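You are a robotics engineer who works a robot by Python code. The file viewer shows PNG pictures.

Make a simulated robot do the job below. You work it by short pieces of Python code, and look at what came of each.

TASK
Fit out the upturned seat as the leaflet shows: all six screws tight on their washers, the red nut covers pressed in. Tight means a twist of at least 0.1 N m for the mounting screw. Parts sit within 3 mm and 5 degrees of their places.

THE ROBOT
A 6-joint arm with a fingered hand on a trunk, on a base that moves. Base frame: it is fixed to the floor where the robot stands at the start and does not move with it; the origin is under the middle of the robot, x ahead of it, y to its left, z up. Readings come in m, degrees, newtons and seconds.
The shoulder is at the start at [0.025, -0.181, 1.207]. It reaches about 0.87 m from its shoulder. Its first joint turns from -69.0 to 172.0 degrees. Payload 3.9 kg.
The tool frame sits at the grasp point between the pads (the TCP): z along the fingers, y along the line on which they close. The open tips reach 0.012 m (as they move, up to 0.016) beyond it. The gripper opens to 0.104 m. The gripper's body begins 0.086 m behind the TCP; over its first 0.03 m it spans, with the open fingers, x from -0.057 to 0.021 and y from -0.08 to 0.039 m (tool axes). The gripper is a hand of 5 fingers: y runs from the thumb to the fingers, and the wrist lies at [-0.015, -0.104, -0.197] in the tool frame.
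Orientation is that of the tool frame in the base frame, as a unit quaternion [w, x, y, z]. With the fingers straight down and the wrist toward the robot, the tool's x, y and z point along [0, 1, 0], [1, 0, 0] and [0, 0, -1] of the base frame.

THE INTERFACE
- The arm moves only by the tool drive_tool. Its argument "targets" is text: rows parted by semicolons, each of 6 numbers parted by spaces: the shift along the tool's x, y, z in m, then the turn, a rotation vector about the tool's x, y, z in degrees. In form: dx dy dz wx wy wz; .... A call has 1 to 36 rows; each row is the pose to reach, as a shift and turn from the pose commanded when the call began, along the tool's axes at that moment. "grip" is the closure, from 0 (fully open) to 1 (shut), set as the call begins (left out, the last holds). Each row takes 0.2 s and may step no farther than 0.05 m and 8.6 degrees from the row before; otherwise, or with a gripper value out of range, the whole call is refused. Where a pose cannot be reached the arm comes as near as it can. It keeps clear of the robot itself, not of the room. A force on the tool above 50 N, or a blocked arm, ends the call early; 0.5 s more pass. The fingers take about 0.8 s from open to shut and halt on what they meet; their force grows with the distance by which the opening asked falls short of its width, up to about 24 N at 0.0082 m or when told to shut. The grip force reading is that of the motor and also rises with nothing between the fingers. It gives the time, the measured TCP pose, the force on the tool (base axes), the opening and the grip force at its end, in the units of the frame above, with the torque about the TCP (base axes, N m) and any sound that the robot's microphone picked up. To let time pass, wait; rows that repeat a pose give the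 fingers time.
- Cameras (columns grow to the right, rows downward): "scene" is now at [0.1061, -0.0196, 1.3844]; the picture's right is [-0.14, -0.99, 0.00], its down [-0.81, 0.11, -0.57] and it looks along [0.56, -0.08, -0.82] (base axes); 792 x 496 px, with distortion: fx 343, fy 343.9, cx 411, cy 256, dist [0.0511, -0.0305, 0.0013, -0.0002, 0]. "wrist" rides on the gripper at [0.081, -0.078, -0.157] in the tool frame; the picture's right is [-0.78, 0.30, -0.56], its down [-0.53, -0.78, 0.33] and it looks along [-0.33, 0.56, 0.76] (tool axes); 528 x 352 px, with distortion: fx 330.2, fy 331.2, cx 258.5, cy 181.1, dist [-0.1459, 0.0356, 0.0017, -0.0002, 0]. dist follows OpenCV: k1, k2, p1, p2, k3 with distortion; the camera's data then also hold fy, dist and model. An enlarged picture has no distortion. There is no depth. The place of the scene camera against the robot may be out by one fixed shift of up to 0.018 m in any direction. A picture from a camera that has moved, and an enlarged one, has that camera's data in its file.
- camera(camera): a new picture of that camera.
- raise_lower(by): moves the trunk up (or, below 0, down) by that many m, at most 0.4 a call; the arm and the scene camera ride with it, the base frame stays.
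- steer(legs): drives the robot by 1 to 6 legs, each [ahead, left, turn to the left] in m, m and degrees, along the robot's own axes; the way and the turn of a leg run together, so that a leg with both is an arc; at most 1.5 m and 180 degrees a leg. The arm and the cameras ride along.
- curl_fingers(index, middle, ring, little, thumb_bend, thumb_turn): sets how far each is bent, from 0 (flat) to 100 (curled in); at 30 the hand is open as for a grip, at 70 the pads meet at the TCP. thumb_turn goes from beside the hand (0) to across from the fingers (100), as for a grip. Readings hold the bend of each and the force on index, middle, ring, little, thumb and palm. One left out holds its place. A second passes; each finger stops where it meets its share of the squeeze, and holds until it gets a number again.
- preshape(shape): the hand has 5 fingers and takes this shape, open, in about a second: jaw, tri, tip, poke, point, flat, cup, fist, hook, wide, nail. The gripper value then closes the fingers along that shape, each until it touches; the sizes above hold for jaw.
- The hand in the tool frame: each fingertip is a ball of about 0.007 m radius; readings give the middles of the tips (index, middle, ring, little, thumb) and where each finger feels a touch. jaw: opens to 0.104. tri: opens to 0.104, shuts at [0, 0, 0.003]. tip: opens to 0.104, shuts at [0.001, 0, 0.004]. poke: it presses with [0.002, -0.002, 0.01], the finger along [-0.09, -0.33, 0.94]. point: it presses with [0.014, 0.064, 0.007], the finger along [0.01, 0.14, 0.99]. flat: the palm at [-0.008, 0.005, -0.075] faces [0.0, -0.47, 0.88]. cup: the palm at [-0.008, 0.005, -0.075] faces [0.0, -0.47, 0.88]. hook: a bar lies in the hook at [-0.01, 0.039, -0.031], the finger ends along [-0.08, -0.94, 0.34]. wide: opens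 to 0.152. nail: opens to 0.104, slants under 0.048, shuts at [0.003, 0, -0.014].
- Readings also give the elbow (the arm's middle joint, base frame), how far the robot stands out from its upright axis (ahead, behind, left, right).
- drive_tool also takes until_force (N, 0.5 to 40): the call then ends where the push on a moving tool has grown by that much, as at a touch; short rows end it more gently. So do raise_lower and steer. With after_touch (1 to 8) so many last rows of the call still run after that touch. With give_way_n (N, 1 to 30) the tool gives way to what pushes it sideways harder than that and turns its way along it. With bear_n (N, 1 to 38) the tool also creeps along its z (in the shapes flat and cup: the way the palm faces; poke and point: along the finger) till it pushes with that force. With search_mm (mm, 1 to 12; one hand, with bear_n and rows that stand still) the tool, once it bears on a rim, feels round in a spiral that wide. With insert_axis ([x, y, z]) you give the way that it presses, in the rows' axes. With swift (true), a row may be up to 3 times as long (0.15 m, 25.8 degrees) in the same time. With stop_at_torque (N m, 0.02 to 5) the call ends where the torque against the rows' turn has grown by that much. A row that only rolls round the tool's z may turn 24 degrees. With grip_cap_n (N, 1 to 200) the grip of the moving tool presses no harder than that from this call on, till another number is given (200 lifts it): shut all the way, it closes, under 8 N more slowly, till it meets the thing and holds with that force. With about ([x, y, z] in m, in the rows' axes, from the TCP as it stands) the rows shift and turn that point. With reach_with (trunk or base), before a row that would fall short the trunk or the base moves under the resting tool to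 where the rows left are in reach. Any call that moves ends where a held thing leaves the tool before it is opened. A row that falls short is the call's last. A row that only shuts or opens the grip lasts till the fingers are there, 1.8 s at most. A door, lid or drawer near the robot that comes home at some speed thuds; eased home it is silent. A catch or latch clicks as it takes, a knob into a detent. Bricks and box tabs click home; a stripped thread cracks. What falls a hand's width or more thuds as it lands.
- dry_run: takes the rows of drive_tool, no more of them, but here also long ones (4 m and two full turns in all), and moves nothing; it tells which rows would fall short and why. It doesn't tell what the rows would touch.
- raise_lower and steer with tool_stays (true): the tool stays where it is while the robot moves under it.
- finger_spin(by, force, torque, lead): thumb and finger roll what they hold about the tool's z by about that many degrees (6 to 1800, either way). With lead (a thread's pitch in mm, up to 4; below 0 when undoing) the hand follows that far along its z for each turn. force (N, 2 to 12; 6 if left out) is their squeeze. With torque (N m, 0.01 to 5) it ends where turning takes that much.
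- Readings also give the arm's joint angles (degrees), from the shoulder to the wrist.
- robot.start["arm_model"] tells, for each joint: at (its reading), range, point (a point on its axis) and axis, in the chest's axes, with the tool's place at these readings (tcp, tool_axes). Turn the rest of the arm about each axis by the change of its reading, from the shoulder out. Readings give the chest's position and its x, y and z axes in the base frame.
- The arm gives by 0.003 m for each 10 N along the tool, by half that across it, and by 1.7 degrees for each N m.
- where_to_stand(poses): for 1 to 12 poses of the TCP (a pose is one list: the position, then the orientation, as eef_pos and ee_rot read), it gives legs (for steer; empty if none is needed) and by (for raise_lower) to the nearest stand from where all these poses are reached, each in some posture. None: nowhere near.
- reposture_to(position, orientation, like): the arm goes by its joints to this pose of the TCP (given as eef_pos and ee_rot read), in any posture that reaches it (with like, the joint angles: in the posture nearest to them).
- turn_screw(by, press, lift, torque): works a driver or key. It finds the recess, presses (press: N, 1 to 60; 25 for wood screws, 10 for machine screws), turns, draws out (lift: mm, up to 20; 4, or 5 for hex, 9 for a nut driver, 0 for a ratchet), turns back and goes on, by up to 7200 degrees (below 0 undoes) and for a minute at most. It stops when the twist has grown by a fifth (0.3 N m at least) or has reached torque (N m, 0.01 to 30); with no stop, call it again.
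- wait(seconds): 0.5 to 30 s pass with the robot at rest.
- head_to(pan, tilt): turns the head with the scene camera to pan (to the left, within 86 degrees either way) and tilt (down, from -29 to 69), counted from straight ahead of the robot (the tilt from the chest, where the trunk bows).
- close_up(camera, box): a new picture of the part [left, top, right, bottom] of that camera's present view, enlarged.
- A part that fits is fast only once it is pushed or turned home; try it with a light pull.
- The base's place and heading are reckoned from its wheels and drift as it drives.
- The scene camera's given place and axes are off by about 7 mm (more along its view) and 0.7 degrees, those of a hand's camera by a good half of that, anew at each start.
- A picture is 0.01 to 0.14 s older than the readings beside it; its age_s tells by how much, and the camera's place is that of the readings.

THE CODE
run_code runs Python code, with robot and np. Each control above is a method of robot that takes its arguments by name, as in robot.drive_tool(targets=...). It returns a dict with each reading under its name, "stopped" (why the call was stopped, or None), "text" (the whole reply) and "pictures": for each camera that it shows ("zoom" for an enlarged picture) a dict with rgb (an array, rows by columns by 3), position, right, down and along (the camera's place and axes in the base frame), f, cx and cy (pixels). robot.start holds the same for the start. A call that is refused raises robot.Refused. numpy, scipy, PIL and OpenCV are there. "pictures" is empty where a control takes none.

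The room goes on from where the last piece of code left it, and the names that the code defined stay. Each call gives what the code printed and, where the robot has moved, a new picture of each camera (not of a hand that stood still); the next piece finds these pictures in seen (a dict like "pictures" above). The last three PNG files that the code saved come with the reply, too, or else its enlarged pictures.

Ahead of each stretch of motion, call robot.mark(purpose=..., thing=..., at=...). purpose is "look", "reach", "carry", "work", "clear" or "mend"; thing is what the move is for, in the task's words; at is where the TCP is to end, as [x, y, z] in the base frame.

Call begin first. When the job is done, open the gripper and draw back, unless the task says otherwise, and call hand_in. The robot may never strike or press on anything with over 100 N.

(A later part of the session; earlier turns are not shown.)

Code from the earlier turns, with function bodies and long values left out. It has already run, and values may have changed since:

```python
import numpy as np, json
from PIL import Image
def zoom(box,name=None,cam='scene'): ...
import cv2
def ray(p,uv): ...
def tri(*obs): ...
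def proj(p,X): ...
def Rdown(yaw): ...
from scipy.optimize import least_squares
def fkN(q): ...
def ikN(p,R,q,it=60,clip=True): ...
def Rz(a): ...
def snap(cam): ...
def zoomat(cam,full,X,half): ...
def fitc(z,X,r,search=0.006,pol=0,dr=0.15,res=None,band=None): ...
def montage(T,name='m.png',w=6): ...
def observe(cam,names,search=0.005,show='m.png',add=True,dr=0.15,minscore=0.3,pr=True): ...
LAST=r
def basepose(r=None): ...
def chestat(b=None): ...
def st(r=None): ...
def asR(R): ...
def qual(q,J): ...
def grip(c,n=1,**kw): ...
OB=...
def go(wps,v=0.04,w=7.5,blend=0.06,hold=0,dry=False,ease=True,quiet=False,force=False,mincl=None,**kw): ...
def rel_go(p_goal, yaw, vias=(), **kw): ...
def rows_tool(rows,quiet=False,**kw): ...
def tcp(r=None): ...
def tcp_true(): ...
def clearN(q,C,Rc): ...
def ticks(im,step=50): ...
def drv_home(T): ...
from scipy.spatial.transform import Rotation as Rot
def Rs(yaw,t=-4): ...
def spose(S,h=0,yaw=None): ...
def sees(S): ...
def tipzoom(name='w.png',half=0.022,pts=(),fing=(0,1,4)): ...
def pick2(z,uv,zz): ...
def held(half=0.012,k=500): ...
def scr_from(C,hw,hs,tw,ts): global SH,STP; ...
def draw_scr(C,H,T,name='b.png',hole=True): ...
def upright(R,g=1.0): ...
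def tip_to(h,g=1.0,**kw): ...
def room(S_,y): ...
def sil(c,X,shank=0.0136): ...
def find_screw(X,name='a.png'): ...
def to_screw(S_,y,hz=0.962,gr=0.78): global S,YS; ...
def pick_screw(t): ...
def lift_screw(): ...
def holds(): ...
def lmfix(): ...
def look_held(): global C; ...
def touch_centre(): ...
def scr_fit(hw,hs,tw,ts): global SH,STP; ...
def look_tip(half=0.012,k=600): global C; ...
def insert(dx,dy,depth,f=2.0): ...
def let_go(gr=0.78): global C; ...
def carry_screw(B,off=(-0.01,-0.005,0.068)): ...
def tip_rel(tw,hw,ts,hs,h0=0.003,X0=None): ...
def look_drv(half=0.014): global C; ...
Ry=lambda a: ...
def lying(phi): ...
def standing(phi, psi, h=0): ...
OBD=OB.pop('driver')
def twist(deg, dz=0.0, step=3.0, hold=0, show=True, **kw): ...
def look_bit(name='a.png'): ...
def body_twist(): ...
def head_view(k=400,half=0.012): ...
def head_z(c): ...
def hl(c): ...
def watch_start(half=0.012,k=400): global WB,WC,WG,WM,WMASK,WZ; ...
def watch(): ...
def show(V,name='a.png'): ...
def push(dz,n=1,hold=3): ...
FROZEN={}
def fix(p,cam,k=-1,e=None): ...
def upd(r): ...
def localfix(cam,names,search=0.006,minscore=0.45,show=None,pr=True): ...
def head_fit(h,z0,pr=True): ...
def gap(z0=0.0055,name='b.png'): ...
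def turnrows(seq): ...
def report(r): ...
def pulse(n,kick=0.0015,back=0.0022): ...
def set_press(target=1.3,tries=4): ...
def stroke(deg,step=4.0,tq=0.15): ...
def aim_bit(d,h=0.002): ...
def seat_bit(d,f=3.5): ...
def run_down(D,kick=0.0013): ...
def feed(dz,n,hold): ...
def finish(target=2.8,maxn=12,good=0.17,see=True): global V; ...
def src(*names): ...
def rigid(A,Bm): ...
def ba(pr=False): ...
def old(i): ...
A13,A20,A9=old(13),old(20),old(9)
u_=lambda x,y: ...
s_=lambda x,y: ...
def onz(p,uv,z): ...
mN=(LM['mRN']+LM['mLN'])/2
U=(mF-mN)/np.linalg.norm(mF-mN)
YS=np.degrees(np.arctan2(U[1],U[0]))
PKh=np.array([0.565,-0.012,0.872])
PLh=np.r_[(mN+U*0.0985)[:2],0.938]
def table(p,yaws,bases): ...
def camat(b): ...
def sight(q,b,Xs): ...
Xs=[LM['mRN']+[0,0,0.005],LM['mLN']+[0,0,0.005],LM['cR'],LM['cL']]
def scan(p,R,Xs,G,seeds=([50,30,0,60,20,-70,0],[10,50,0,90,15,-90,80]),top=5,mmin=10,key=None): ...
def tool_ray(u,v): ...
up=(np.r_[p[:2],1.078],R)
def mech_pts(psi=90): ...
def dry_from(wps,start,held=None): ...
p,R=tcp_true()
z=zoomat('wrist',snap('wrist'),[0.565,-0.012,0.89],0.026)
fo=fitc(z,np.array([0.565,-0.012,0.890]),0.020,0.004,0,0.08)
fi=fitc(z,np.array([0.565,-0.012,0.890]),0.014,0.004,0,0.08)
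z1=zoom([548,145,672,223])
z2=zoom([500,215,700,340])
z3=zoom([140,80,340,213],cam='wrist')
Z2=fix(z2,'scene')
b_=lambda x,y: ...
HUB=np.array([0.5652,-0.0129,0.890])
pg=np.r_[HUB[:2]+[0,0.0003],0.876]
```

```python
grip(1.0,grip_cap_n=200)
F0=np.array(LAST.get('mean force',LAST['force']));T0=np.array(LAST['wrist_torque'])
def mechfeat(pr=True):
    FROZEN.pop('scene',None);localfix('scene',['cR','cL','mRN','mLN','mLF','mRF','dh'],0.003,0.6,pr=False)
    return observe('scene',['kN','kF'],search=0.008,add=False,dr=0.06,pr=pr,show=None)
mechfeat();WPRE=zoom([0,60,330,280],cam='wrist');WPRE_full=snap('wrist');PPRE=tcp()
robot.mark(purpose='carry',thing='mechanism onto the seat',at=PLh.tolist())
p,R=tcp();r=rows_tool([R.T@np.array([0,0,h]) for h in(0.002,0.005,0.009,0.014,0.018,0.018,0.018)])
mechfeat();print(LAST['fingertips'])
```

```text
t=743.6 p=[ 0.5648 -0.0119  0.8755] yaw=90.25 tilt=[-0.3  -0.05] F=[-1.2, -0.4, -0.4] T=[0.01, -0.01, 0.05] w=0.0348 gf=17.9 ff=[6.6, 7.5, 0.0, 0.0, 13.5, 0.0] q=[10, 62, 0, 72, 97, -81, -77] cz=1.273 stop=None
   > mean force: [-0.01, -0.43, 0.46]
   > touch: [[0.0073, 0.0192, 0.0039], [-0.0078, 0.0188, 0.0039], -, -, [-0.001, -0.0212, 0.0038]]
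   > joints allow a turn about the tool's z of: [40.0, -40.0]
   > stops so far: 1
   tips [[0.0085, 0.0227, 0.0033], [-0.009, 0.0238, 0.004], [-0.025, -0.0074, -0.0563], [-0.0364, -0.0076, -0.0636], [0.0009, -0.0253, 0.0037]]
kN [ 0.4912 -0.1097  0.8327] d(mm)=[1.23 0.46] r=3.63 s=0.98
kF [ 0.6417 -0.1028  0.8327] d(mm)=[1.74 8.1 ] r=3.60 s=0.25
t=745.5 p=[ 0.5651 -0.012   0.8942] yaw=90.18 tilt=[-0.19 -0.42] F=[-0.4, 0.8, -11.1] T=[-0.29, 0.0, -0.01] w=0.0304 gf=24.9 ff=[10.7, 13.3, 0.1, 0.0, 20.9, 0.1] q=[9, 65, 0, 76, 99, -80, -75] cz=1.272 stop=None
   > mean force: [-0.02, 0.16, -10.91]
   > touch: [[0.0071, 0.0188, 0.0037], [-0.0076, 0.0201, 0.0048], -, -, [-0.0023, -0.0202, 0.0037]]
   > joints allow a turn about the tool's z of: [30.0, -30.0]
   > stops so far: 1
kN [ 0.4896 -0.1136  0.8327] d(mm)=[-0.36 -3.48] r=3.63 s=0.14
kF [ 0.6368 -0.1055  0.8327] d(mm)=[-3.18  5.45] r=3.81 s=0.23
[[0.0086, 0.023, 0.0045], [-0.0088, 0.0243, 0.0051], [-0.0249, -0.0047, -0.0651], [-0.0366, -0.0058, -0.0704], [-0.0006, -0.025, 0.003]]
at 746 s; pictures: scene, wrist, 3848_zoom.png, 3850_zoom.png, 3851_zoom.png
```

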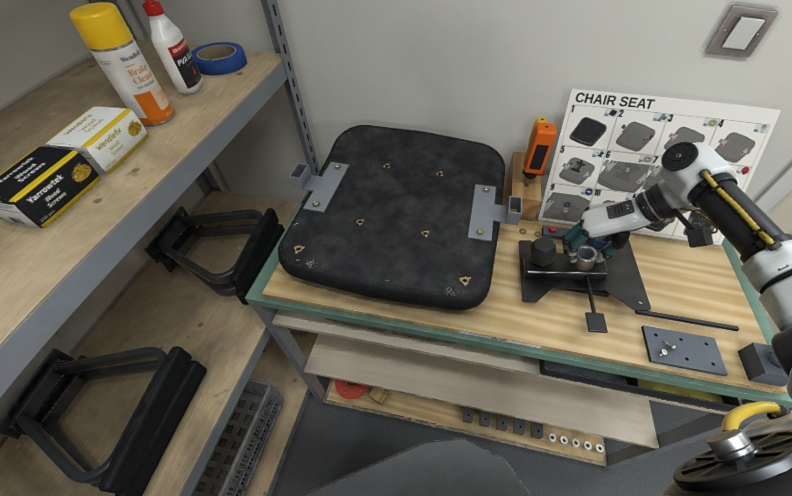

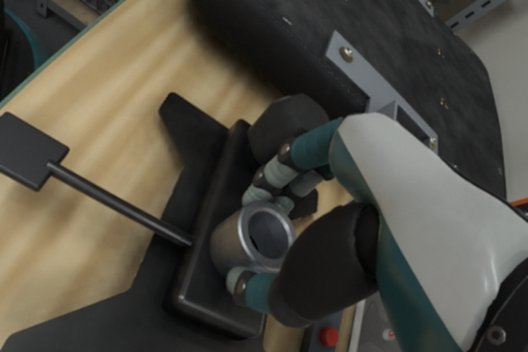

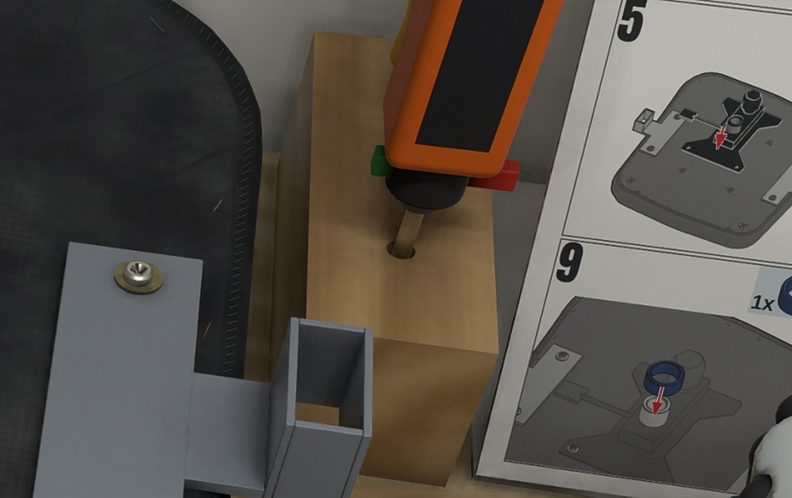

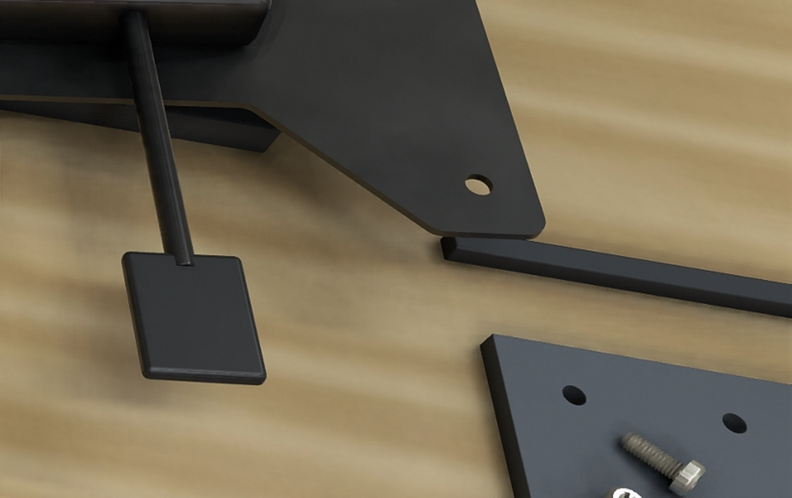

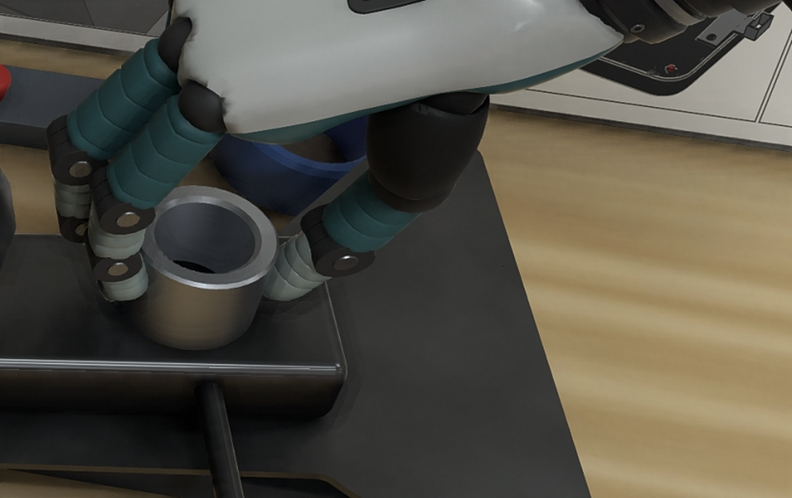

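```python
Z3=fix(zoom([500,215,700,340]),'scene');W3=fix(zoom([0,60,330,280],cam='wrist'),'wrist')
Image.fromarray(ticks(cv2.resize(Z3['rgb'],None,fx=2,fy=2,interpolation=cv2.INTER_CUBIC))).save('b.png')
Image.fromarray(np.hstack([ticks(cv2.resize(WPRE['rgb'],None,fx=1.5,fy=1.5,interpolation=cv2.INTER_CUBIC)),ticks(cv2.resize(W3['rgb'],None,fx=1.5,fy=1.5,interpolation=cv2.INTER_CUBIC))])).save('c.png')
# outline before the lift
for nm,uv in dict(a=(143,668),b=(250,676),c=(376,585),d=(765,645),e=(972,818),f=(1092,840),g=(969,287),h=(868,272),i=(148,181),j=(244,193)).items(): print(nm,(onz(Z2,b_(*uv),0.8327)-np.r_[HUB[:2],0.8327]).round(4))
```

```text
a [-0.0882  0.1238  0.    ]
b [-0.0852  0.0963  0.    ]
c [-0.0494  0.0626  0.    ]
d [-0.0485 -0.0376  0.    ]
e [-0.0917 -0.0824  0.    ]
f [-0.0922 -0.111   0.    ]
g [ 0.0916 -0.1125  0.    ]
h [ 0.0917 -0.0843  0.    ]
i [0.0858 0.1235 0.    ]
j [0.0867 0.0952 0.    ]
at 746 s; pictures: b.png, c.png
```

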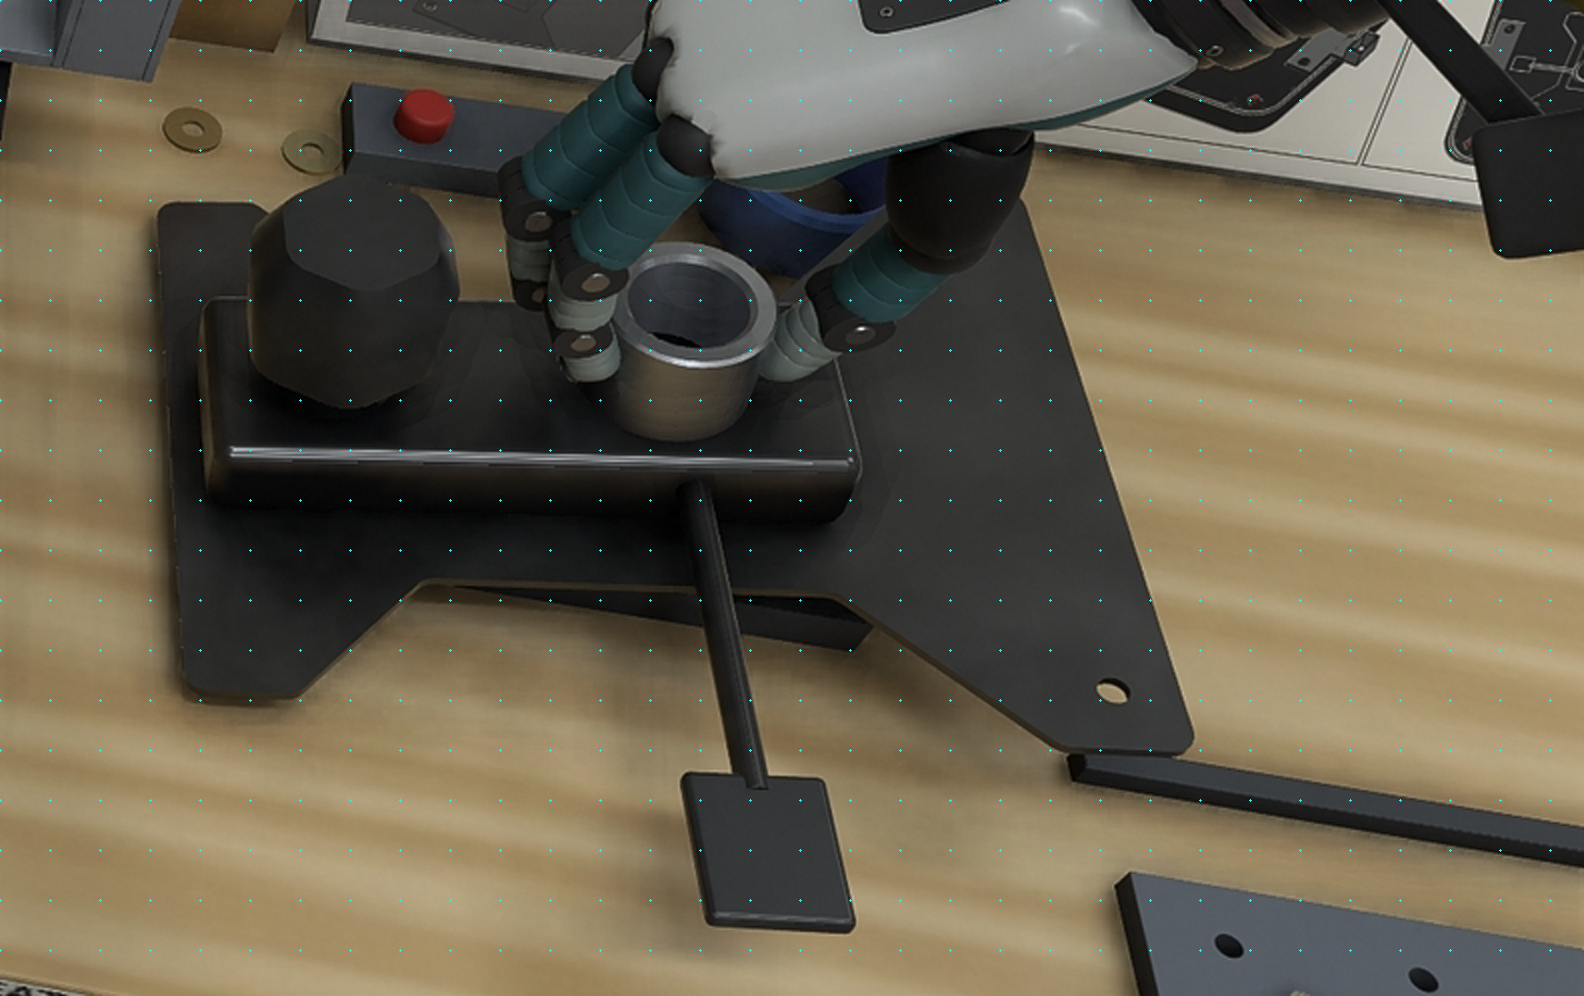

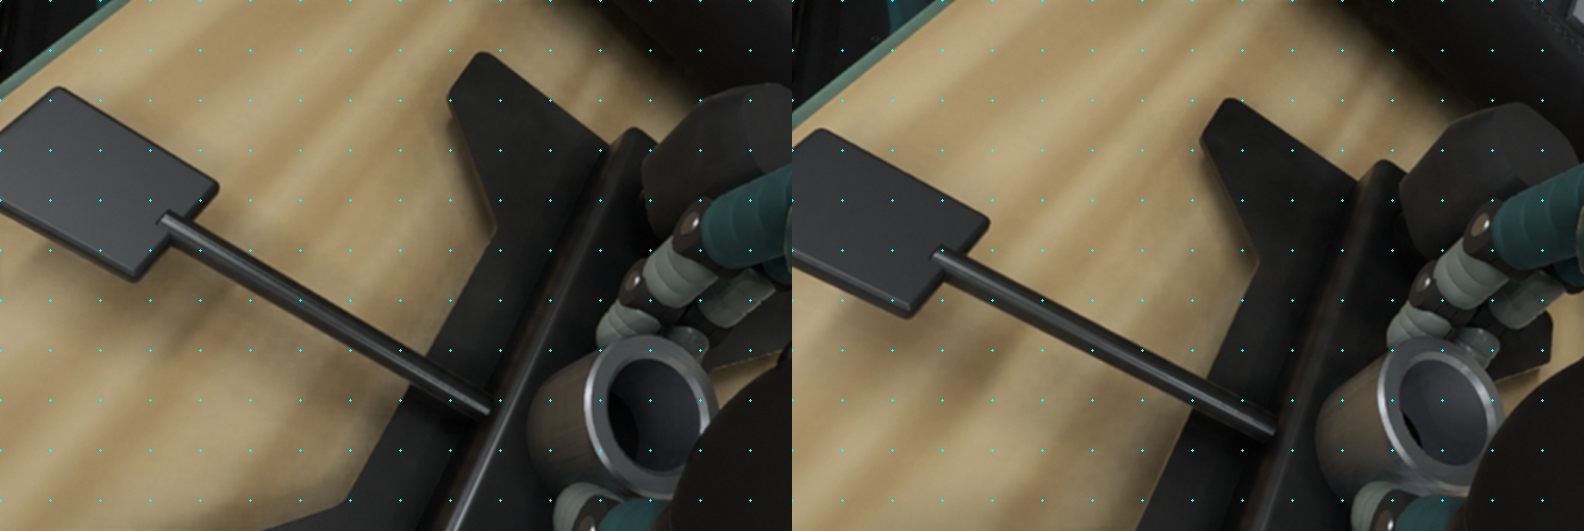

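```python
MP=dict(a=(-0.087,0.1236,0),b=(-0.087,0.0956,0),c=(-0.049,0.0626,0),d=(-0.049,-0.0378,0),e=(-0.092,-0.0834,0),f=(-0.092,-0.1118,0),i=(0.087,0.1236,0),j=(0.087,0.0956,0),hub=(0,0,0.0573),kN=(-0.075,-0.0973,0),kF=(0.075,-0.0976,0))
def fitpose(obs,x0):
    def res(x):
        R=Rot.from_rotvec(x[3:]).as_matrix();return np.concatenate([proj(c,x[:3]+R@np.array(MP[n]))[0]-uv for c,n,uv in obs])
    s=least_squares(res,x0,loss='soft_l1');print('res',np.abs(s.fun).max().round(1),'origin',s.x[:3].round(4),'rot',np.degrees(s.x[3:]).round(2));return s.x
ob2=dict(a=(143,668),b=(250,676),c=(376,585),d=(765,645),e=(972,818),f=(1092,840),i=(148,181),j=(244,193),hub=(681,344),kN=(1020,770))
ob3=dict(a=(183,697),b=(298,694),c=(422,580),d=(835,595),e=(1065,748),f=(1197,750),i=(156,202),j=(260,203),hub=(690,304),kN=(1113,690))
x2=fitpose([(Z2,n,b_(*v)) for n,v in ob2.items()],np.r_[HUB[:2],0.8327,0,0,0])
x3=fitpose([(Z3,n,b_(*v)) for n,v in ob3.items()],np.r_[HUB[:2],0.8327,0,0,0])
for x in(x2,x3):
    R=Rot.from_rotvec(x[3:]).as_matrix();print({n:round(float((x[:3]+R@np.array(MP[n]))[2]),4) for n in 'aif'})
```

```text
res 2.8 origin [ 0.5669 -0.0136  0.8305] rot [-0.38 -0.04 -0.22]
res 2.9 origin [ 0.5699 -0.0209  0.8447] rot [-9.93  0.08  2.29]
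{'a': 0.8296, 'i': 0.8297, 'f': 0.8312}
{'a': 0.8238, 'i': 0.823, 'f': 0.8644}
at 746 s; pictures: none, as the robot has not moved
```

```python
def Rlean(yaw,lean,ob=0):
    # grip across the box: lean about the box's cross axis (wrist toward the hub), hand turned by ob against it
    ax=np.array([np.cos(np.radians(yaw)),np.sin(np.radians(yaw)),0]);return Rot.from_rotvec(ax*np.radians(lean)).as_matrix()@Rdown(yaw+ob)
print(Rlean(0,10)@np.array([0,0,-1]))
PLb=np.r_[(mN+U*(0.0975+0.034))[:2],0.914]
G=[(x,y,t_) for x in(-0.12,-0.08,-0.04,0.0,0.04) for y in(0.25,0.3,0.34,0.38) for t_ in(30,40,50,55,60,65,70,75,80)]
for lean,ob in((0,0),(10,0),(18,0),(10,15),(18,15)): print(lean,ob);scan(PLb,Rlean(-90+YS,lean,ob),Xs,G,seeds=([55,25,0,35,-18,-100,110],[10,60,0,80,20,-100,120]),top=4,mmin=4)
```

```text
[ 0.     -0.1736  0.9848]
0 0
   ([-0.04, 0.34, 80.0], 5, [8, 59, -27, 83], [-5, 72, 0, 68, 57, -110, 149])
   ([-0.04, 0.25, 75.0], 7, [-37, 7, -30, 90], [51, 42, 0, 26, -4, -108, 127])
   ([-0.08, 0.34, 80.0], 8, [-38, 29, -999, 82], [26, 59, 0, 39, 22, -107, 126])
   ([0.0, 0.25, 60.0], 5, [-39, 3, -27, 87], [62, 22, 0, 21, -18, -107, 128])
10 0
   ([-0.08, 0.34, 80.0], 9, [0, 60, -999, 83], [2, 67, 0, 61, 40, -106, 147])
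   ([-0.08, 0.38, 75.0], 8, [-2, 63, -999, 85], [7, 63, 0, 62, 33, -107, 143])
   ([0.0, 0.38, 40.0], 9, [-28, -30, -47, 69], [50, 10, 0, 43, -30, -106, 122])
   ([-0.08, 0.3, 80.0], 7, [-29, 39, -38, 92], [21, 57, 0, 50, 20, -108, 138])
18 0
   ([-0.04, 0.3, 80.0], 5, [24, 69, -14, 93], [-6, 67, 0, 79, 42, -110, 166])
   ([-0.08, 0.38, 75.0], 9, [15, 64, -999, 85], [-5, 67, 0, 72, 38, -103, 156])
   ([-0.08, 0.3, 80.0], 8, [-11, 47, -29, 92], [10, 59, 0, 62, 25, -107, 150])
   ([-0.04, 0.38, 50.0], 11, [-23, -19, -44, 78], [42, 22, 0, 51, -23, -104, 127])
10 15
   ([-0.04, 0.34, 75.0], 8, [29, 70, -12, 94], [-6, 66, 0, 82, 37, -107, 146])
   ([-0.04, 0.3, 80.0], 7, [26, 69, -11, 93], [-12, 72, 0, 81, 46, -105, 152])
   ([0.0, 0.38, 70.0], 5, [32, 72, -10, 95], [-16, 72, 0, 96, 45, -107, 155])
   ([-0.08, 0.38, 75.0], 7, [19, 64, -999, 85], [-11, 71, 0, 74, 42, -98, 142])
18 15
   ([-0.04, 0.34, 75.0], 8, [31, 49, -10, 94], [-12, 67, 0, 87, 34, -106, 155])
   ([0.0, 0.38, 70.0], 4, [32, 43, -10, 95], [-20, 71, 0, 100, 38, -106, 163])
   ([-0.04, 0.38, 70.0], 8, [13, 41, -11, 96], [-7, 62, 0, 87, 25, -107, 148])
   ([-0.08, 0.3, 80.0], 11, [8, 43, -18, 92], [-2, 63, 0, 71, 27, -103, 145])
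at 746 s; pictures: none, as the robot has not moved
```

```python
PKb=np.array([0.566,0.018,0.850])
def scan2(poses,G,seeds=([50,30,0,60,20,-70,0],[10,60,0,70,100,-80,-80],[30,60,0,50,110,-100,-120]),top=6,frm=None,wm=0.03):
    G=np.array(G,float);C_=[chestat(g) for g in G];M=np.full(len(G),99.);QQ=[];CL=np.full(len(G),9.);frm=basepose() if frm is None else np.array(frm,float)
    for p,R in poses:
        R=asR(R);pp=np.array([Rc.T@(np.array(p)-c) for c,Rc in C_]);RR=np.array([Rc.T@R for c,Rc in C_]);best=np.full(len(G),-99.);qb=np.zeros((len(G),7))
        for seed in seeds:
            q,n,P_=ikN(pp,RR,np.tile(np.array(seed,float),(len(G),1)),it=45);m=qual(q,fkN(q)[2]);m[n>5e-4]=-99;k=m>best;best[k]=m[k];qb[k]=q[k]
        d,nm=clearN(qb,np.array([c[0] for c in C_]),np.array([c[1] for c in C_]));arm=np.array([n not in('hand','held') for n in nm]);CL=np.minimum(CL,d[:,:,arm].min((1,2)))
        M=np.minimum(M,best);QQ.append(qb)
    M=np.minimum(M,CL*500);cost=np.hypot(np.linalg.norm(G[:,:2]-frm[:2],axis=1),np.radians(G[:,2]-frm[2])*0.45)-wm*np.minimum(M,16)
    for i in np.argsort(cost)[:top]: print('  ',G[i],'m %.0f cl %.3f'%(M[i],CL[i]),[q[i].round().astype(int).tolist() for q in QQ])
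G=[(x,y,t_) for x in(-0.12,-0.04,0.04) for y in np.arange(-0.5,0.3,0.05) for t_ in range(0,91,10)]
for yaw in(180,165): print(yaw);scan2([(PKb,yaw),(PKb+[0,0,0.135],yaw)],G,wm=0.06)
G=[(x,y,t_) for x in(-0.08,-0.04,0.0,0.04) for y in np.arange(-0.1,0.39,0.05) for t_ in range(20,91,10)]
print('place');scan2([(PLb,88),(PLb+[0,0,0.06],88)],G,frm=(0,-0.1,50),wm=0.06)
```

```text
180
   [-0.04  0.05 60.  ] m 1 cl 0.054 [[10, 58, 0, 71, 84, -114, -131], [2, 81, 0, 84, 112, -110, -120]]
   [ 0.04 -0.15 70.  ] m 4 cl 0.054 [[12, 49, 0, 84, 84, -110, -106], [14, 66, 0, 96, 106, -111, -92]]
   [ 0.04  0.1  50.  ] m -1 cl 0.054 [[1, 56, 0, 92, 87, -113, -121], [-5, 86, 0, 103, 118, -102, -115]]
   [ 0.04 -0.25 80.  ] m 5 cl 0.054 [[17, 50, 0, 74, 84, -107, -105], [18, 65, 0, 87, 103, -110, -90]]
   [ 0.04 -0.05 60.  ] m 0 cl 0.054 [[10, 48, 0, 89, 83, -115, -110], [13, 66, 0, 101, 107, -114, -96]]
   [ 0.04 -0.35 90.  ] m 3 cl 0.054 [[27, 50, 0, 56, 78, -107, -109], [26, 63, 0, 73, 96, -112, -92]]
165
   [ 0.04  0.05 50.  ] m 7 cl 0.068 [[6, 52, 0, 92, 88, -108, -106], [6, 74, 0, 103, 112, -104, -95]]
   [ 0.04 -0.05 60.  ] m 7 cl 0.059 [[4, 55, 0, 92, 91, -101, -99], [2, 78, 0, 103, 116, -94, -90]]
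   [ 0.04  0.2  40.  ] m 2 cl 0.068 [[5, 56, 0, 85, 86, -113, -122], [1, 80, 0, 97, 114, -107, -113]]
   [ 0.04 -0.35 90.  ] m 12 cl 0.068 [[17, 55, 0, 65, 89, -94, -94], [14, 73, 0, 79, 108, -94, -81]]
   [-0.04 -0.   60.  ] m 5 cl 0.068 [[14, 55, 0, 69, 86, -109, -115], [12, 73, 0, 83, 108, -110, -102]]
   [-0.04 -0.1  70.  ] m 6 cl 0.068 [[12, 58, 0, 68, 91, -103, -110], [6, 79, 0, 81, 114, -101, -99]]
place
   [ 0.04  0.05 60.  ] m 26 cl 0.128 [[49, 25, 0, 53, 42, -76, -43], [51, 26, 0, 60, 41, -84, -38]]
   [ 0.04  0.   70.  ] m 23 cl 0.127 [[46, 33, 0, 53, 46, -73, -38], [48, 35, 0, 60, 46, -80, -33]]
   [ 0.04  0.1  50.  ] m 27 cl 0.128 [[52, 17, 0, 51, 38, -78, -48], [54, 17, 0, 58, 38, -86, -43]]
   [ 0.   0.1 60. ] m 21 cl 0.128 [[50, 31, 0, 48, 48, -76, -49], [52, 33, 0, 56, 47, -83, -43]]
   [ 0.    0.05 70.  ] m 19 cl 0.128 [[45, 40, 0, 50, 53, -73, -44], [47, 42, 0, 58, 53, -80, -38]]
   [ 0.04  0.1  60.  ] m 28 cl 0.109 [[39, 31, 0, 67, 49, -79, -39], [42, 33, 0, 73, 49, -86, -34]]
at 746 s; pictures: none, as the robot has not moved
```

```python
G=[(x,y,t_) for x in(-0.08,-0.04,0.0,0.04) for y in np.arange(-0.3,0.3,0.05) for t_ in range(20,91,5)]
for lean,ob in((12,0),(20,0),(12,-10),(20,-10)):
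    R_=Rlean(0,lean,180+ob);print(lean,ob,(R_@np.array([0,0,-1])).round(2));scan2([(PKb,R_),(PKb+[-0.01,0.0,0.125],R_)],G,wm=0.08,top=4,seeds=([10,60,0,70,100,-80,-80],[20,55,0,60,90,-100,-130]))
W3b=fix(z3,'wrist') if False else None
# knob top: scene zoom before the lift against the hand picture 20 and the first scene picture
print(tri((Z2,b_(386,228)),(A9,s_(255,118))))
```

```text
12 0 [ 0.   -0.21  0.98]
   [ 0.04 -0.25 75.  ] m 14 cl 0.035 [[16, 48, 0, 78, 86, -101, -111], [16, 63, 0, 93, 103, -101, -96]]
   [ 0.04 -0.3  80.  ] m 14 cl 0.040 [[19, 49, 0, 72, 85, -99, -112], [19, 62, 0, 88, 101, -101, -96]]
   [ 0.04 -0.2  70.  ] m 13 cl 0.032 [[14, 48, 0, 83, 86, -102, -112], [14, 63, 0, 97, 105, -101, -97]]
   [ 0.04 -0.15 65.  ] m 11 cl 0.031 [[12, 48, 0, 86, 86, -104, -114], [13, 64, 0, 100, 106, -103, -99]]
20 0 [ 0.   -0.34  0.94]
   [ 0.  -0.2 70. ] m 15 cl 0.037 [[16, 51, 0, 74, 90, -99, -124], [13, 67, 0, 89, 109, -96, -110]]
   [ 0.   -0.15 65.  ] m 14 cl 0.038 [[15, 50, 0, 77, 90, -101, -126], [13, 67, 0, 92, 109, -99, -112]]
   [ 0.   -0.25 75.  ] m 15 cl 0.039 [[18, 51, 0, 69, 90, -97, -124], [15, 67, 0, 86, 108, -95, -109]]
   [ 0.  -0.3 80. ] m 16 cl 0.044 [[21, 52, 0, 63, 89, -96, -124], [17, 67, 0, 81, 106, -95, -109]]
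12 -10 [ 0.   -0.21  0.98]
   [ 0.  -0.2 70. ] m 15 cl 0.040 [[18, 49, 0, 72, 87, -100, -112], [17, 64, 0, 88, 105, -99, -96]]
   [ 0.   -0.25 75.  ] m 16 cl 0.043 [[21, 50, 0, 68, 87, -98, -111], [18, 64, 0, 85, 104, -98, -95]]
   [ 0.04 -0.05 55.  ] m 12 cl 0.035 [[8, 50, 0, 90, 91, -102, -111], [7, 69, 0, 104, 112, -97, -99]]
   [ 0.  -0.3 80. ] m 17 cl 0.049 [[24, 50, 0, 61, 85, -97, -112], [21, 64, 0, 79, 102, -98, -95]]
20 -10 [ 0.   -0.34  0.94]
   [ 0.   -0.05 55.  ] m 14 cl 0.050 [[13, 51, 0, 79, 94, -101, -124], [10, 69, 0, 94, 114, -97, -111]]
   [-0.04 -0.2  70.  ] m 16 cl 0.060 [[24, 50, 0, 59, 89, -99, -126], [19, 65, 0, 79, 107, -98, -109]]
   [ 0.04  0.05 45.  ] m 11 cl 0.060 [[7, 52, 0, 88, 95, -104, -126], [4, 73, 0, 102, 119, -96, -116]]
   [-0.04 -0.25 75.  ] m 16 cl 0.063 [[27, 51, 0, 54, 88, -97, -126], [20, 66, 0, 75, 106, -96, -108]]
(array([0.569 , 0.0696, 0.9141]), [0.00011993393928467505, 0.00011993393928454406])
at 746 s; pictures: none, as the robot has not moved
```

```python
p,R=tcp()
robot.mark(purpose='mend',thing='mechanism: set it back, the grip on the hub is off balance',at=(p+[0,-0.004,-0.015]).tolist())
r=rows_tool([R.T@np.array([0,-0.004*f,-0.016*f]) for f in(0.15,0.35,0.55,0.75,0.9,1.0)],until_force=11)
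grip(0.52)
Z4=fix(zoom([500,215,700,340]),'scene');Image.fromarray(ticks(cv2.resize(Z4['rgb'],None,fx=2,fy=2,interpolation=cv2.INTER_CUBIC))).save('b.png')
```

```text
t=747.3 p=[ 0.5672 -0.0171  0.8811] yaw=90.15 tilt=[-0.15  0.52] F=[-0.8, -3.1, -2.6] T=[0.11, -0.02, -0.01] w=0.0290 gf=23.6 ff=[9.9, 11.8, 0.0, 0.0, 23.2, 0.1] q=[10, 63, 0, 72, 98, -81, -78] cz=1.273 stop=None
   > touch: [[0.0065, 0.017, 0.0033], [-0.0082, 0.0176, 0.0023], -, -, [-0.0003, -0.0218, 0.0027]]
   > joints allow a turn about the tool's z of: [30.0, -30.0]
   > stops so far: 1
t=749.6 p=[ 0.5652 -0.0167  0.8818] yaw=90.27 tilt=[-0.67  1.41] F=[0.4, -2.1, 0.7] T=[0.04, -0.01, -0.03] w=0.0499 gf=0.0 ff=[0.1, 1.8, 0.0, 0.1, 0.0, 0.0] q=[11, 63, 0, 71, 99, -82, -78] cz=1.273 stop=None
   > mean force: [-0.11, -1.02, -1.22]
   > touch: [-, [-0.0066, 0.0564, -0.0188], -, -, -]
   > joints allow a turn about the tool's z of: [30.0, -30.0]
   > stops so far: 1
   tips [[0.0081, 0.0319, 0.0033], [-0.0091, 0.0311, 0.004], [-0.0249, -0.0067, -0.0576], [-0.0375, -0.0078, -0.0623], [-0.0002, -0.033, 0.0021]]
at 750 s; pictures: scene, wrist, b.png
```

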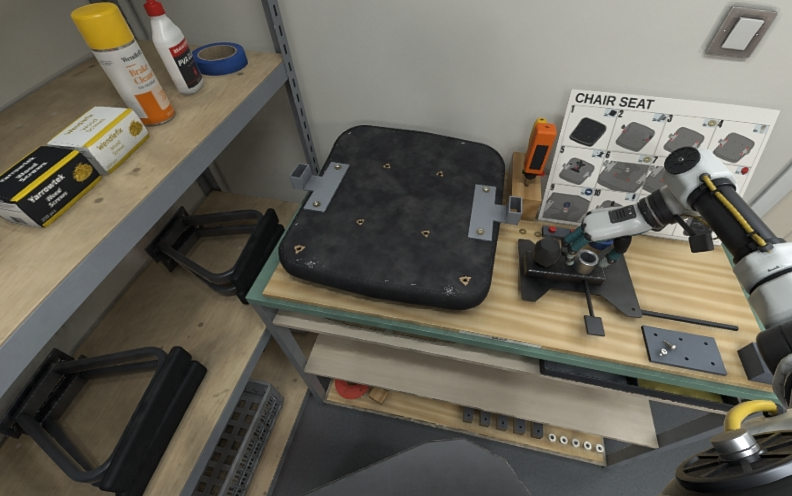

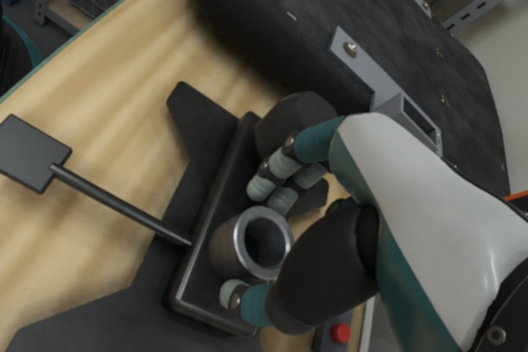

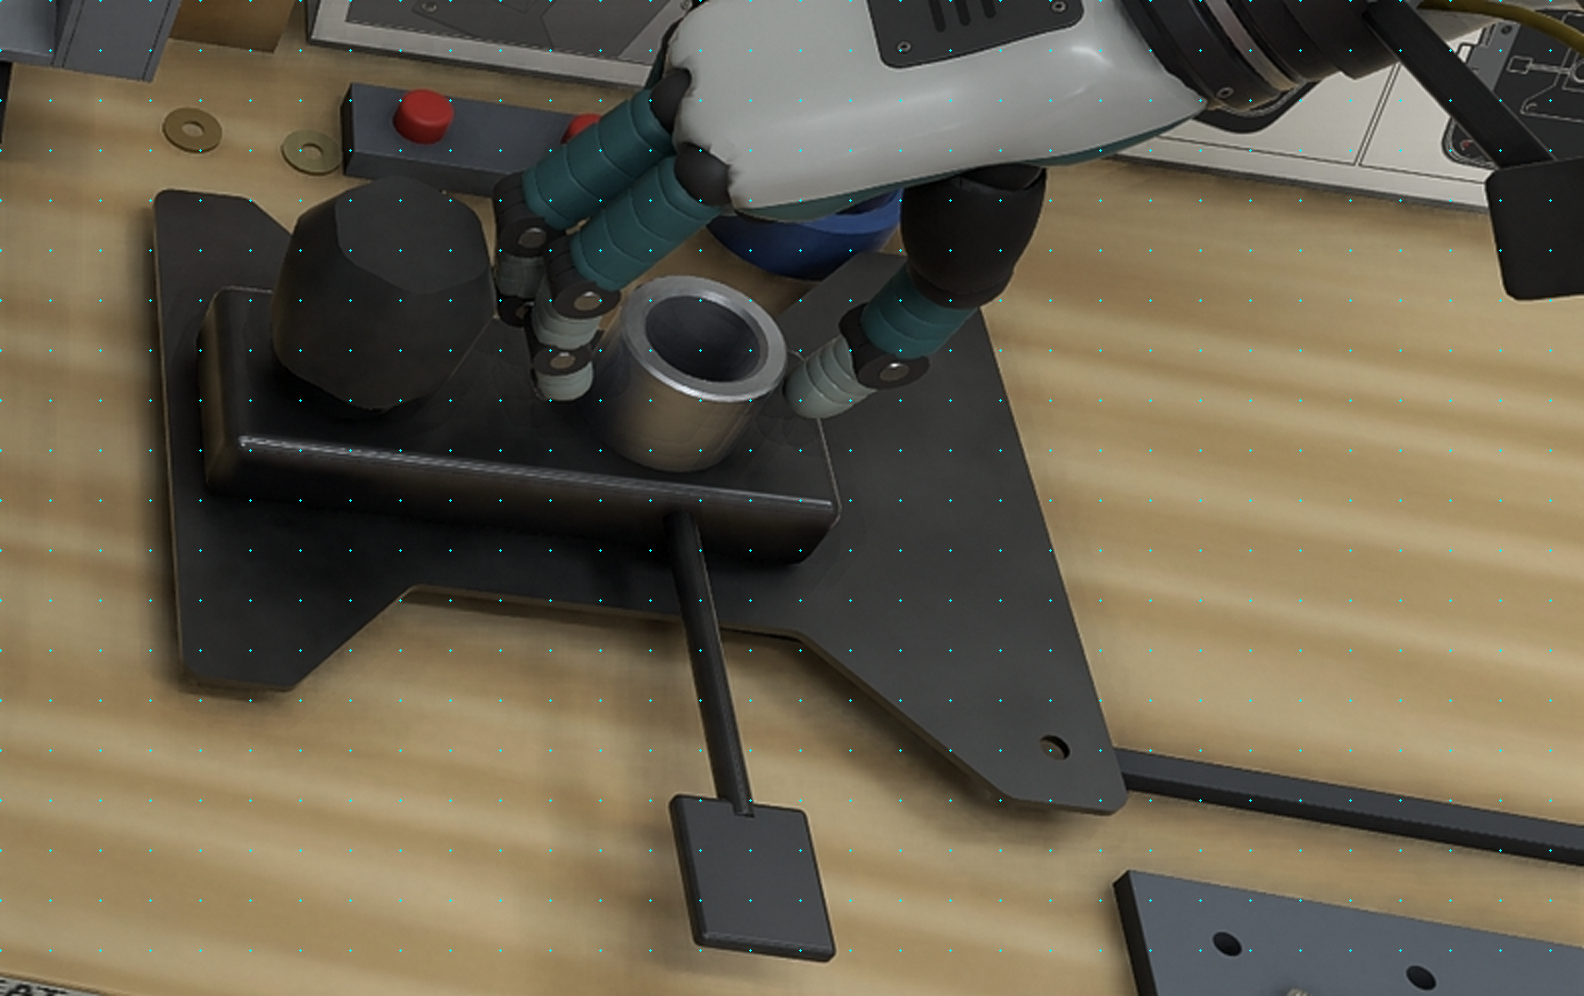

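```python
ob4=dict(a=(182,682),b=(293,687),c=(411,587),d=(801,634),e=(1012,798),f=(1131,811),i=(152,190),j=(247,198),hub=(702,338),kN=(1055,747))
def fitflat(obs,z,x0):
    def res(x): return np.concatenate([proj(c,np.r_[x[:2],z]+Rz(x[2])@np.array(MP[n]))[0]-uv for c,n,uv in obs])
    s=least_squares(res,x0,loss='soft_l1');print('res',np.abs(s.fun).max().round(1),'hub',s.x[:2].round(4),'yaw',np.degrees(s.x[2]).round(2));return s.x
print(fitflat([(Z2,n,b_(*v)) for n,v in ob2.items()],0.8327,[0.565,-0.013,0]))
xm=fitflat([(Z4,n,b_(*v)) for n,v in ob4.items()],0.8327,[0.565,-0.013,0])
MA=Rz(xm[2])@np.array([0,1.,0]);HUB=np.r_[xm[:2],0.890];KN=HUB+MA*0.082
YG=90+np.degrees(xm[2]);print(YG,KN)
p,R=tcp();robot.mark(purpose='reach',thing='mechanism, across hub and knob',at=np.r_[(HUB+MA*0.044)[:2],0.88].tolist())
go([(p+[0,-0.002,0.012],R),(p+[0,-0.002,0.052],R),(np.r_[(HUB+MA*0.044)[:2],0.940],YG)],blend=0.02,v=0.03,mincl=0.005)
r=upd(robot.preshape(shape='wide'));st(r);print(r['fingertips'])
Z5=fix(zoom([505,215,635,296]),'scene');W5=fix(zoom([110,80,350,240],cam='wrist'),'wrist')
def rings(z,specs,k=1.5):
    im=cv2.resize(z['rgb'],None,fx=k,fy=k,interpolation=cv2.INTER_CUBIC);im=np.clip((im/255.)**0.6*255,0,255).astype(np.uint8);a=np.linspace(0,2*np.pi,40,endpoint=False);ci=np.c_[np.cos(a),np.sin(a),0*a]
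    for c,r_,col in specs:
        for q in proj(z,np.array(c)+r_*ci): cv2.circle(im,(int(round((q[0]+.5)*k-.5)),int(round((q[1]+.5)*k-.5))),1,col,-1)
    return im
sp=[(np.r_[KN[:2],0.914],0.018,(255,0,255)),(np.r_[KN[:2],0.895],0.0275,(0,255,0)),(np.r_[KN[:2],0.875],0.022,(255,255,0)),(HUB,0.0207,(255,0,0))]
Image.fromarray(rings(Z5,sp,2)).save('a.png');Image.fromarray(rings(W5,sp,2)).save('b.png')
```

```text
res 2.6 hub [ 0.5654 -0.0126] yaw -0.06
[ 0.5654 -0.0126 -0.0011]
res 3.1 hub [ 0.5689 -0.0186] yaw 3.09
93.0941731056239 [0.5645 0.0633 0.89  ]
t=751.0 p=[0.5675 0.0276 0.9355] yaw=92.70 tilt=[ 0.3  -1.29] F=[0.1, 0.4, 0.3] T=[0.04, 0.02, -0.01] w=0.0504 gf=0.0 ff=[0.1, 0.1, 0.0, 0.1, 0.0, 0.0] q=[12, 65, 0, 83, 97, -84, -67] cz=1.272 stop=None
   > joints allow a turn about the tool's z of: [20.0, -30.0]
   > stops so far: 1
t=751.9 p=[0.5666 0.0278 0.9369] yaw=92.66 tilt=[ 0.36 -1.29] F=[-0.3, -0.3, 0.8] T=[0.02, 0.02, 0.03] w=0.1476 gf=0.0 ff=[0.0, 0.0, 0.1, 0.0, 0.0, 0.0] q=[12, 65, 0, 83, 97, -84, -67] cz=1.272 stop=None
   > stops so far: 1
[[0.006, 0.0792, -0.0125], [-0.0105, 0.0805, -0.0125], [-0.0278, 0.0761, -0.012], [-0.047, 0.0688, -0.0277], [-0.0012, -0.0814, -0.0133]]
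at 752 s; pictures: scene, wrist, a.png, b.png
```

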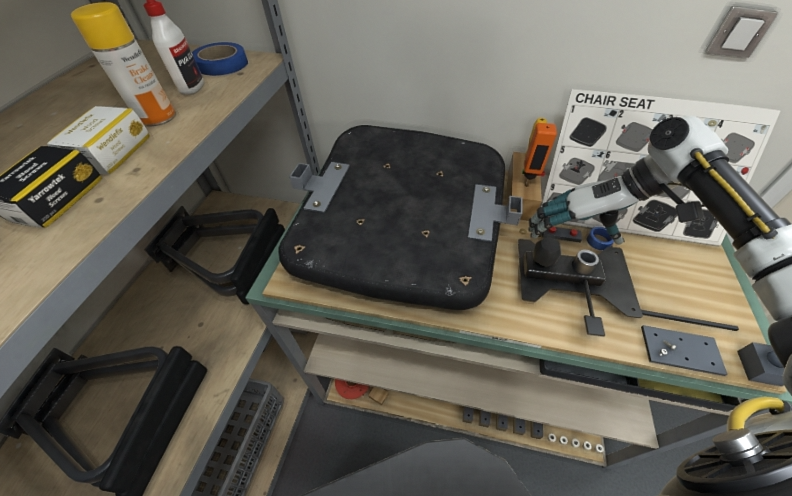

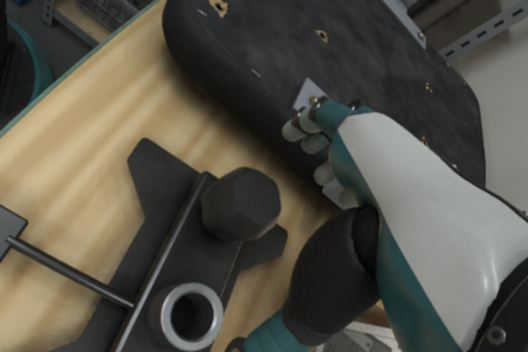

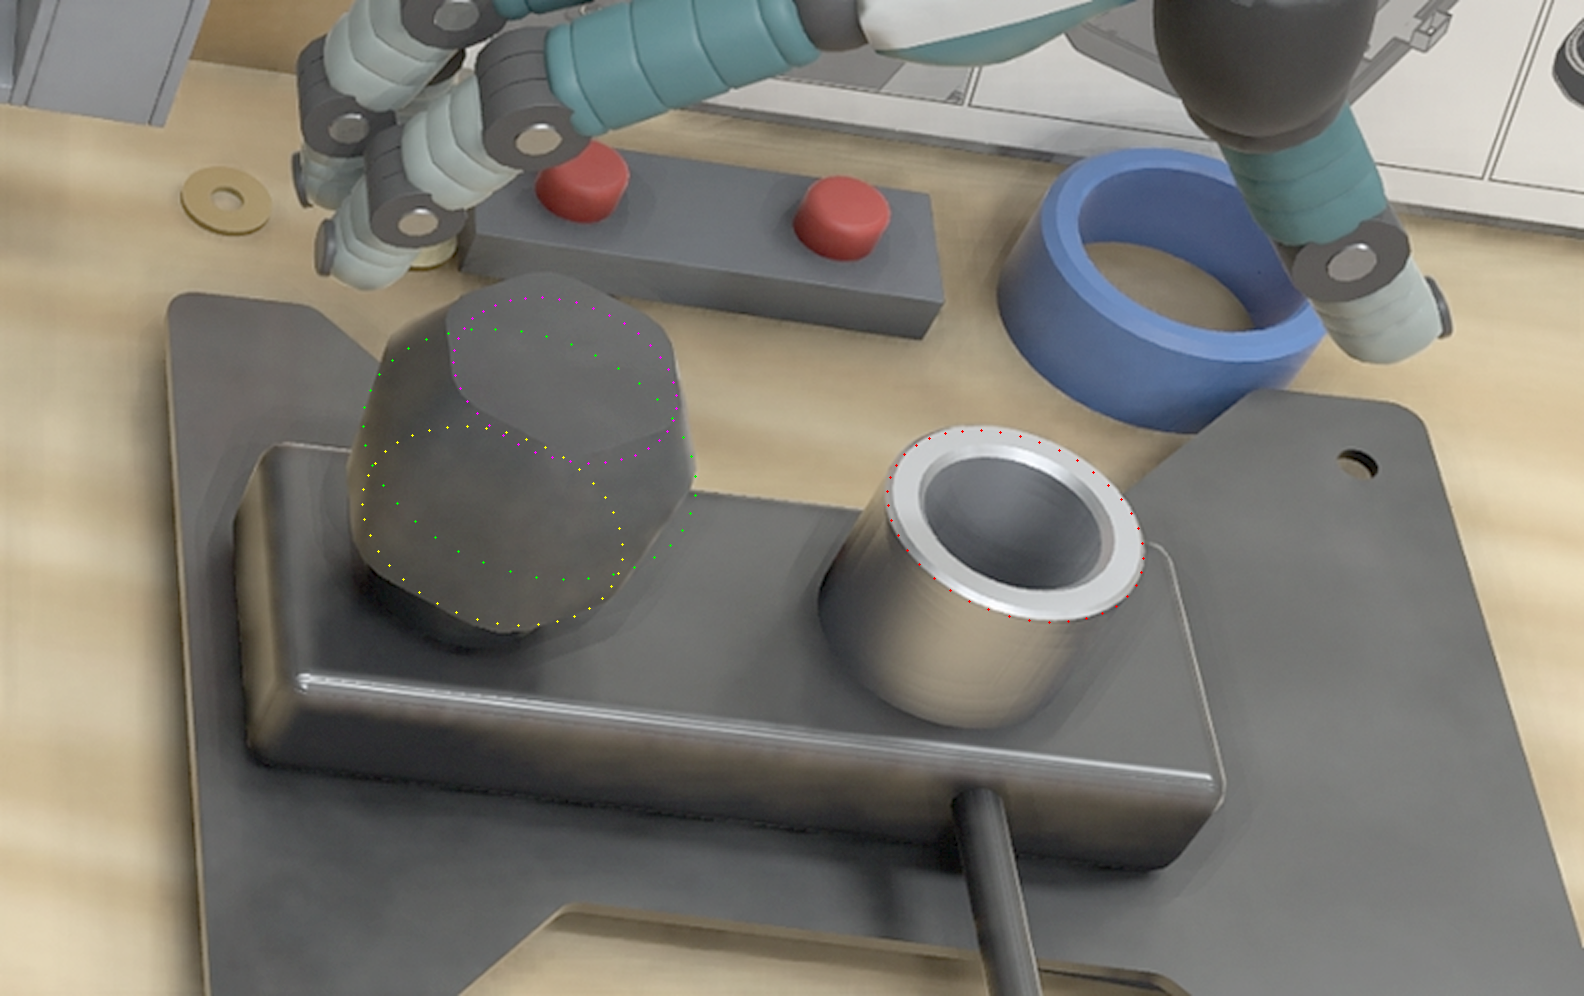

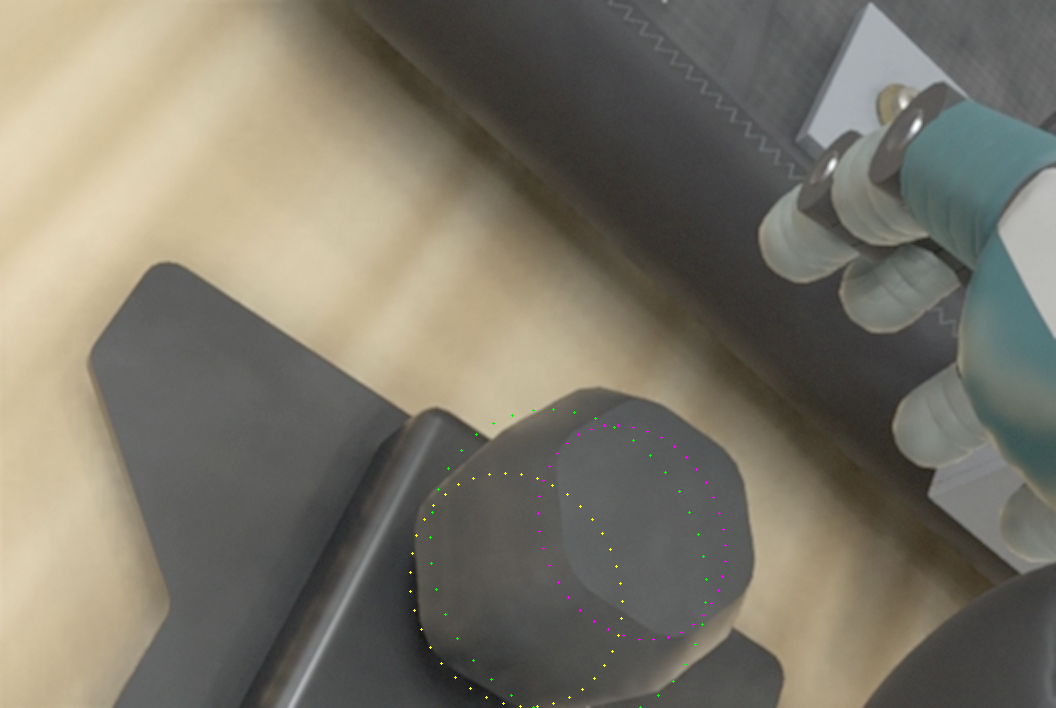

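```python
p,R=tcp_true()
def on_toolx(z,uv,x):
    o,d=ray(z,uv);o=R.T@(o-p);d=R.T@d;return ((o+d*(x-o[0])/d[0])*1000).round(1)
for nm,uv,x in(('MCP',(835,15),0.018),('PIP',(538,140),0.0165),('DIP',(418,221),0.0145),('tip',(362,243),0.006),('thIP',(1350,260),0.009),('thtip',(1385,312),-0.001)): print(nm,on_toolx(Z5,b_(*uv),x))
print(tri((Z5,b_(562,366)),(W5,b_(655,517))), HUB, p)
```

```text
MCP [ 18.   29.8 -81.1]
PIP [ 16.5  62.1 -48.7]
DIP [ 14.5  73.7 -26.6]
tip [  6.   77.8 -11.4]
thIP [  9.  -63.9 -31.9]
thtip [ -1.  -80.  -10.8]
(array([0.5648, 0.0648, 0.9174]), [0.0005457223896973238, 0.0005457223896973733]) [ 0.5689 -0.0186  0.89  ] [0.5666 0.0278 0.9369]
at 752 s; pictures: none, as the robot has not moved
```

```python
KN=np.array([0.5648,0.0648,0.9174]);MA=np.r_[(KN-HUB)[:2],0];MA/=np.linalg.norm(MA);YG=np.degrees(np.arctan2(MA[1],MA[0]))
def Rg_(yaw,lean=5.8): return Rdown(yaw)@Rot.from_rotvec([-np.radians(lean),0,0]).as_matrix()
Rg=Rg_(YG);print(YG,Rg@np.array([0,0.059,0.003]),Rg@np.array([0,-0.06,0.003]))
assert (Rg@np.array([0,-0.06,0.003]))[2]<(Rg@np.array([0,0.059,0.003]))[2]
PG=np.r_[(HUB+MA*0.0612)[:2],0.886]
go([(PG+[0,0,0.034],Rg)],dry=True)
```

```text
92.84381057270248 [-0.0029  0.0589  0.003 ] [ 0.0029 -0.0593 -0.009 ]
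rows 3, model err 0.0001, quality 16 (end 18), clearance 0.093 hand-sockR at step 2, end q [14, 62, 0, 77, 101, -83, -73]
every row is in reach
at 752 s; pictures: scene, wrist
```

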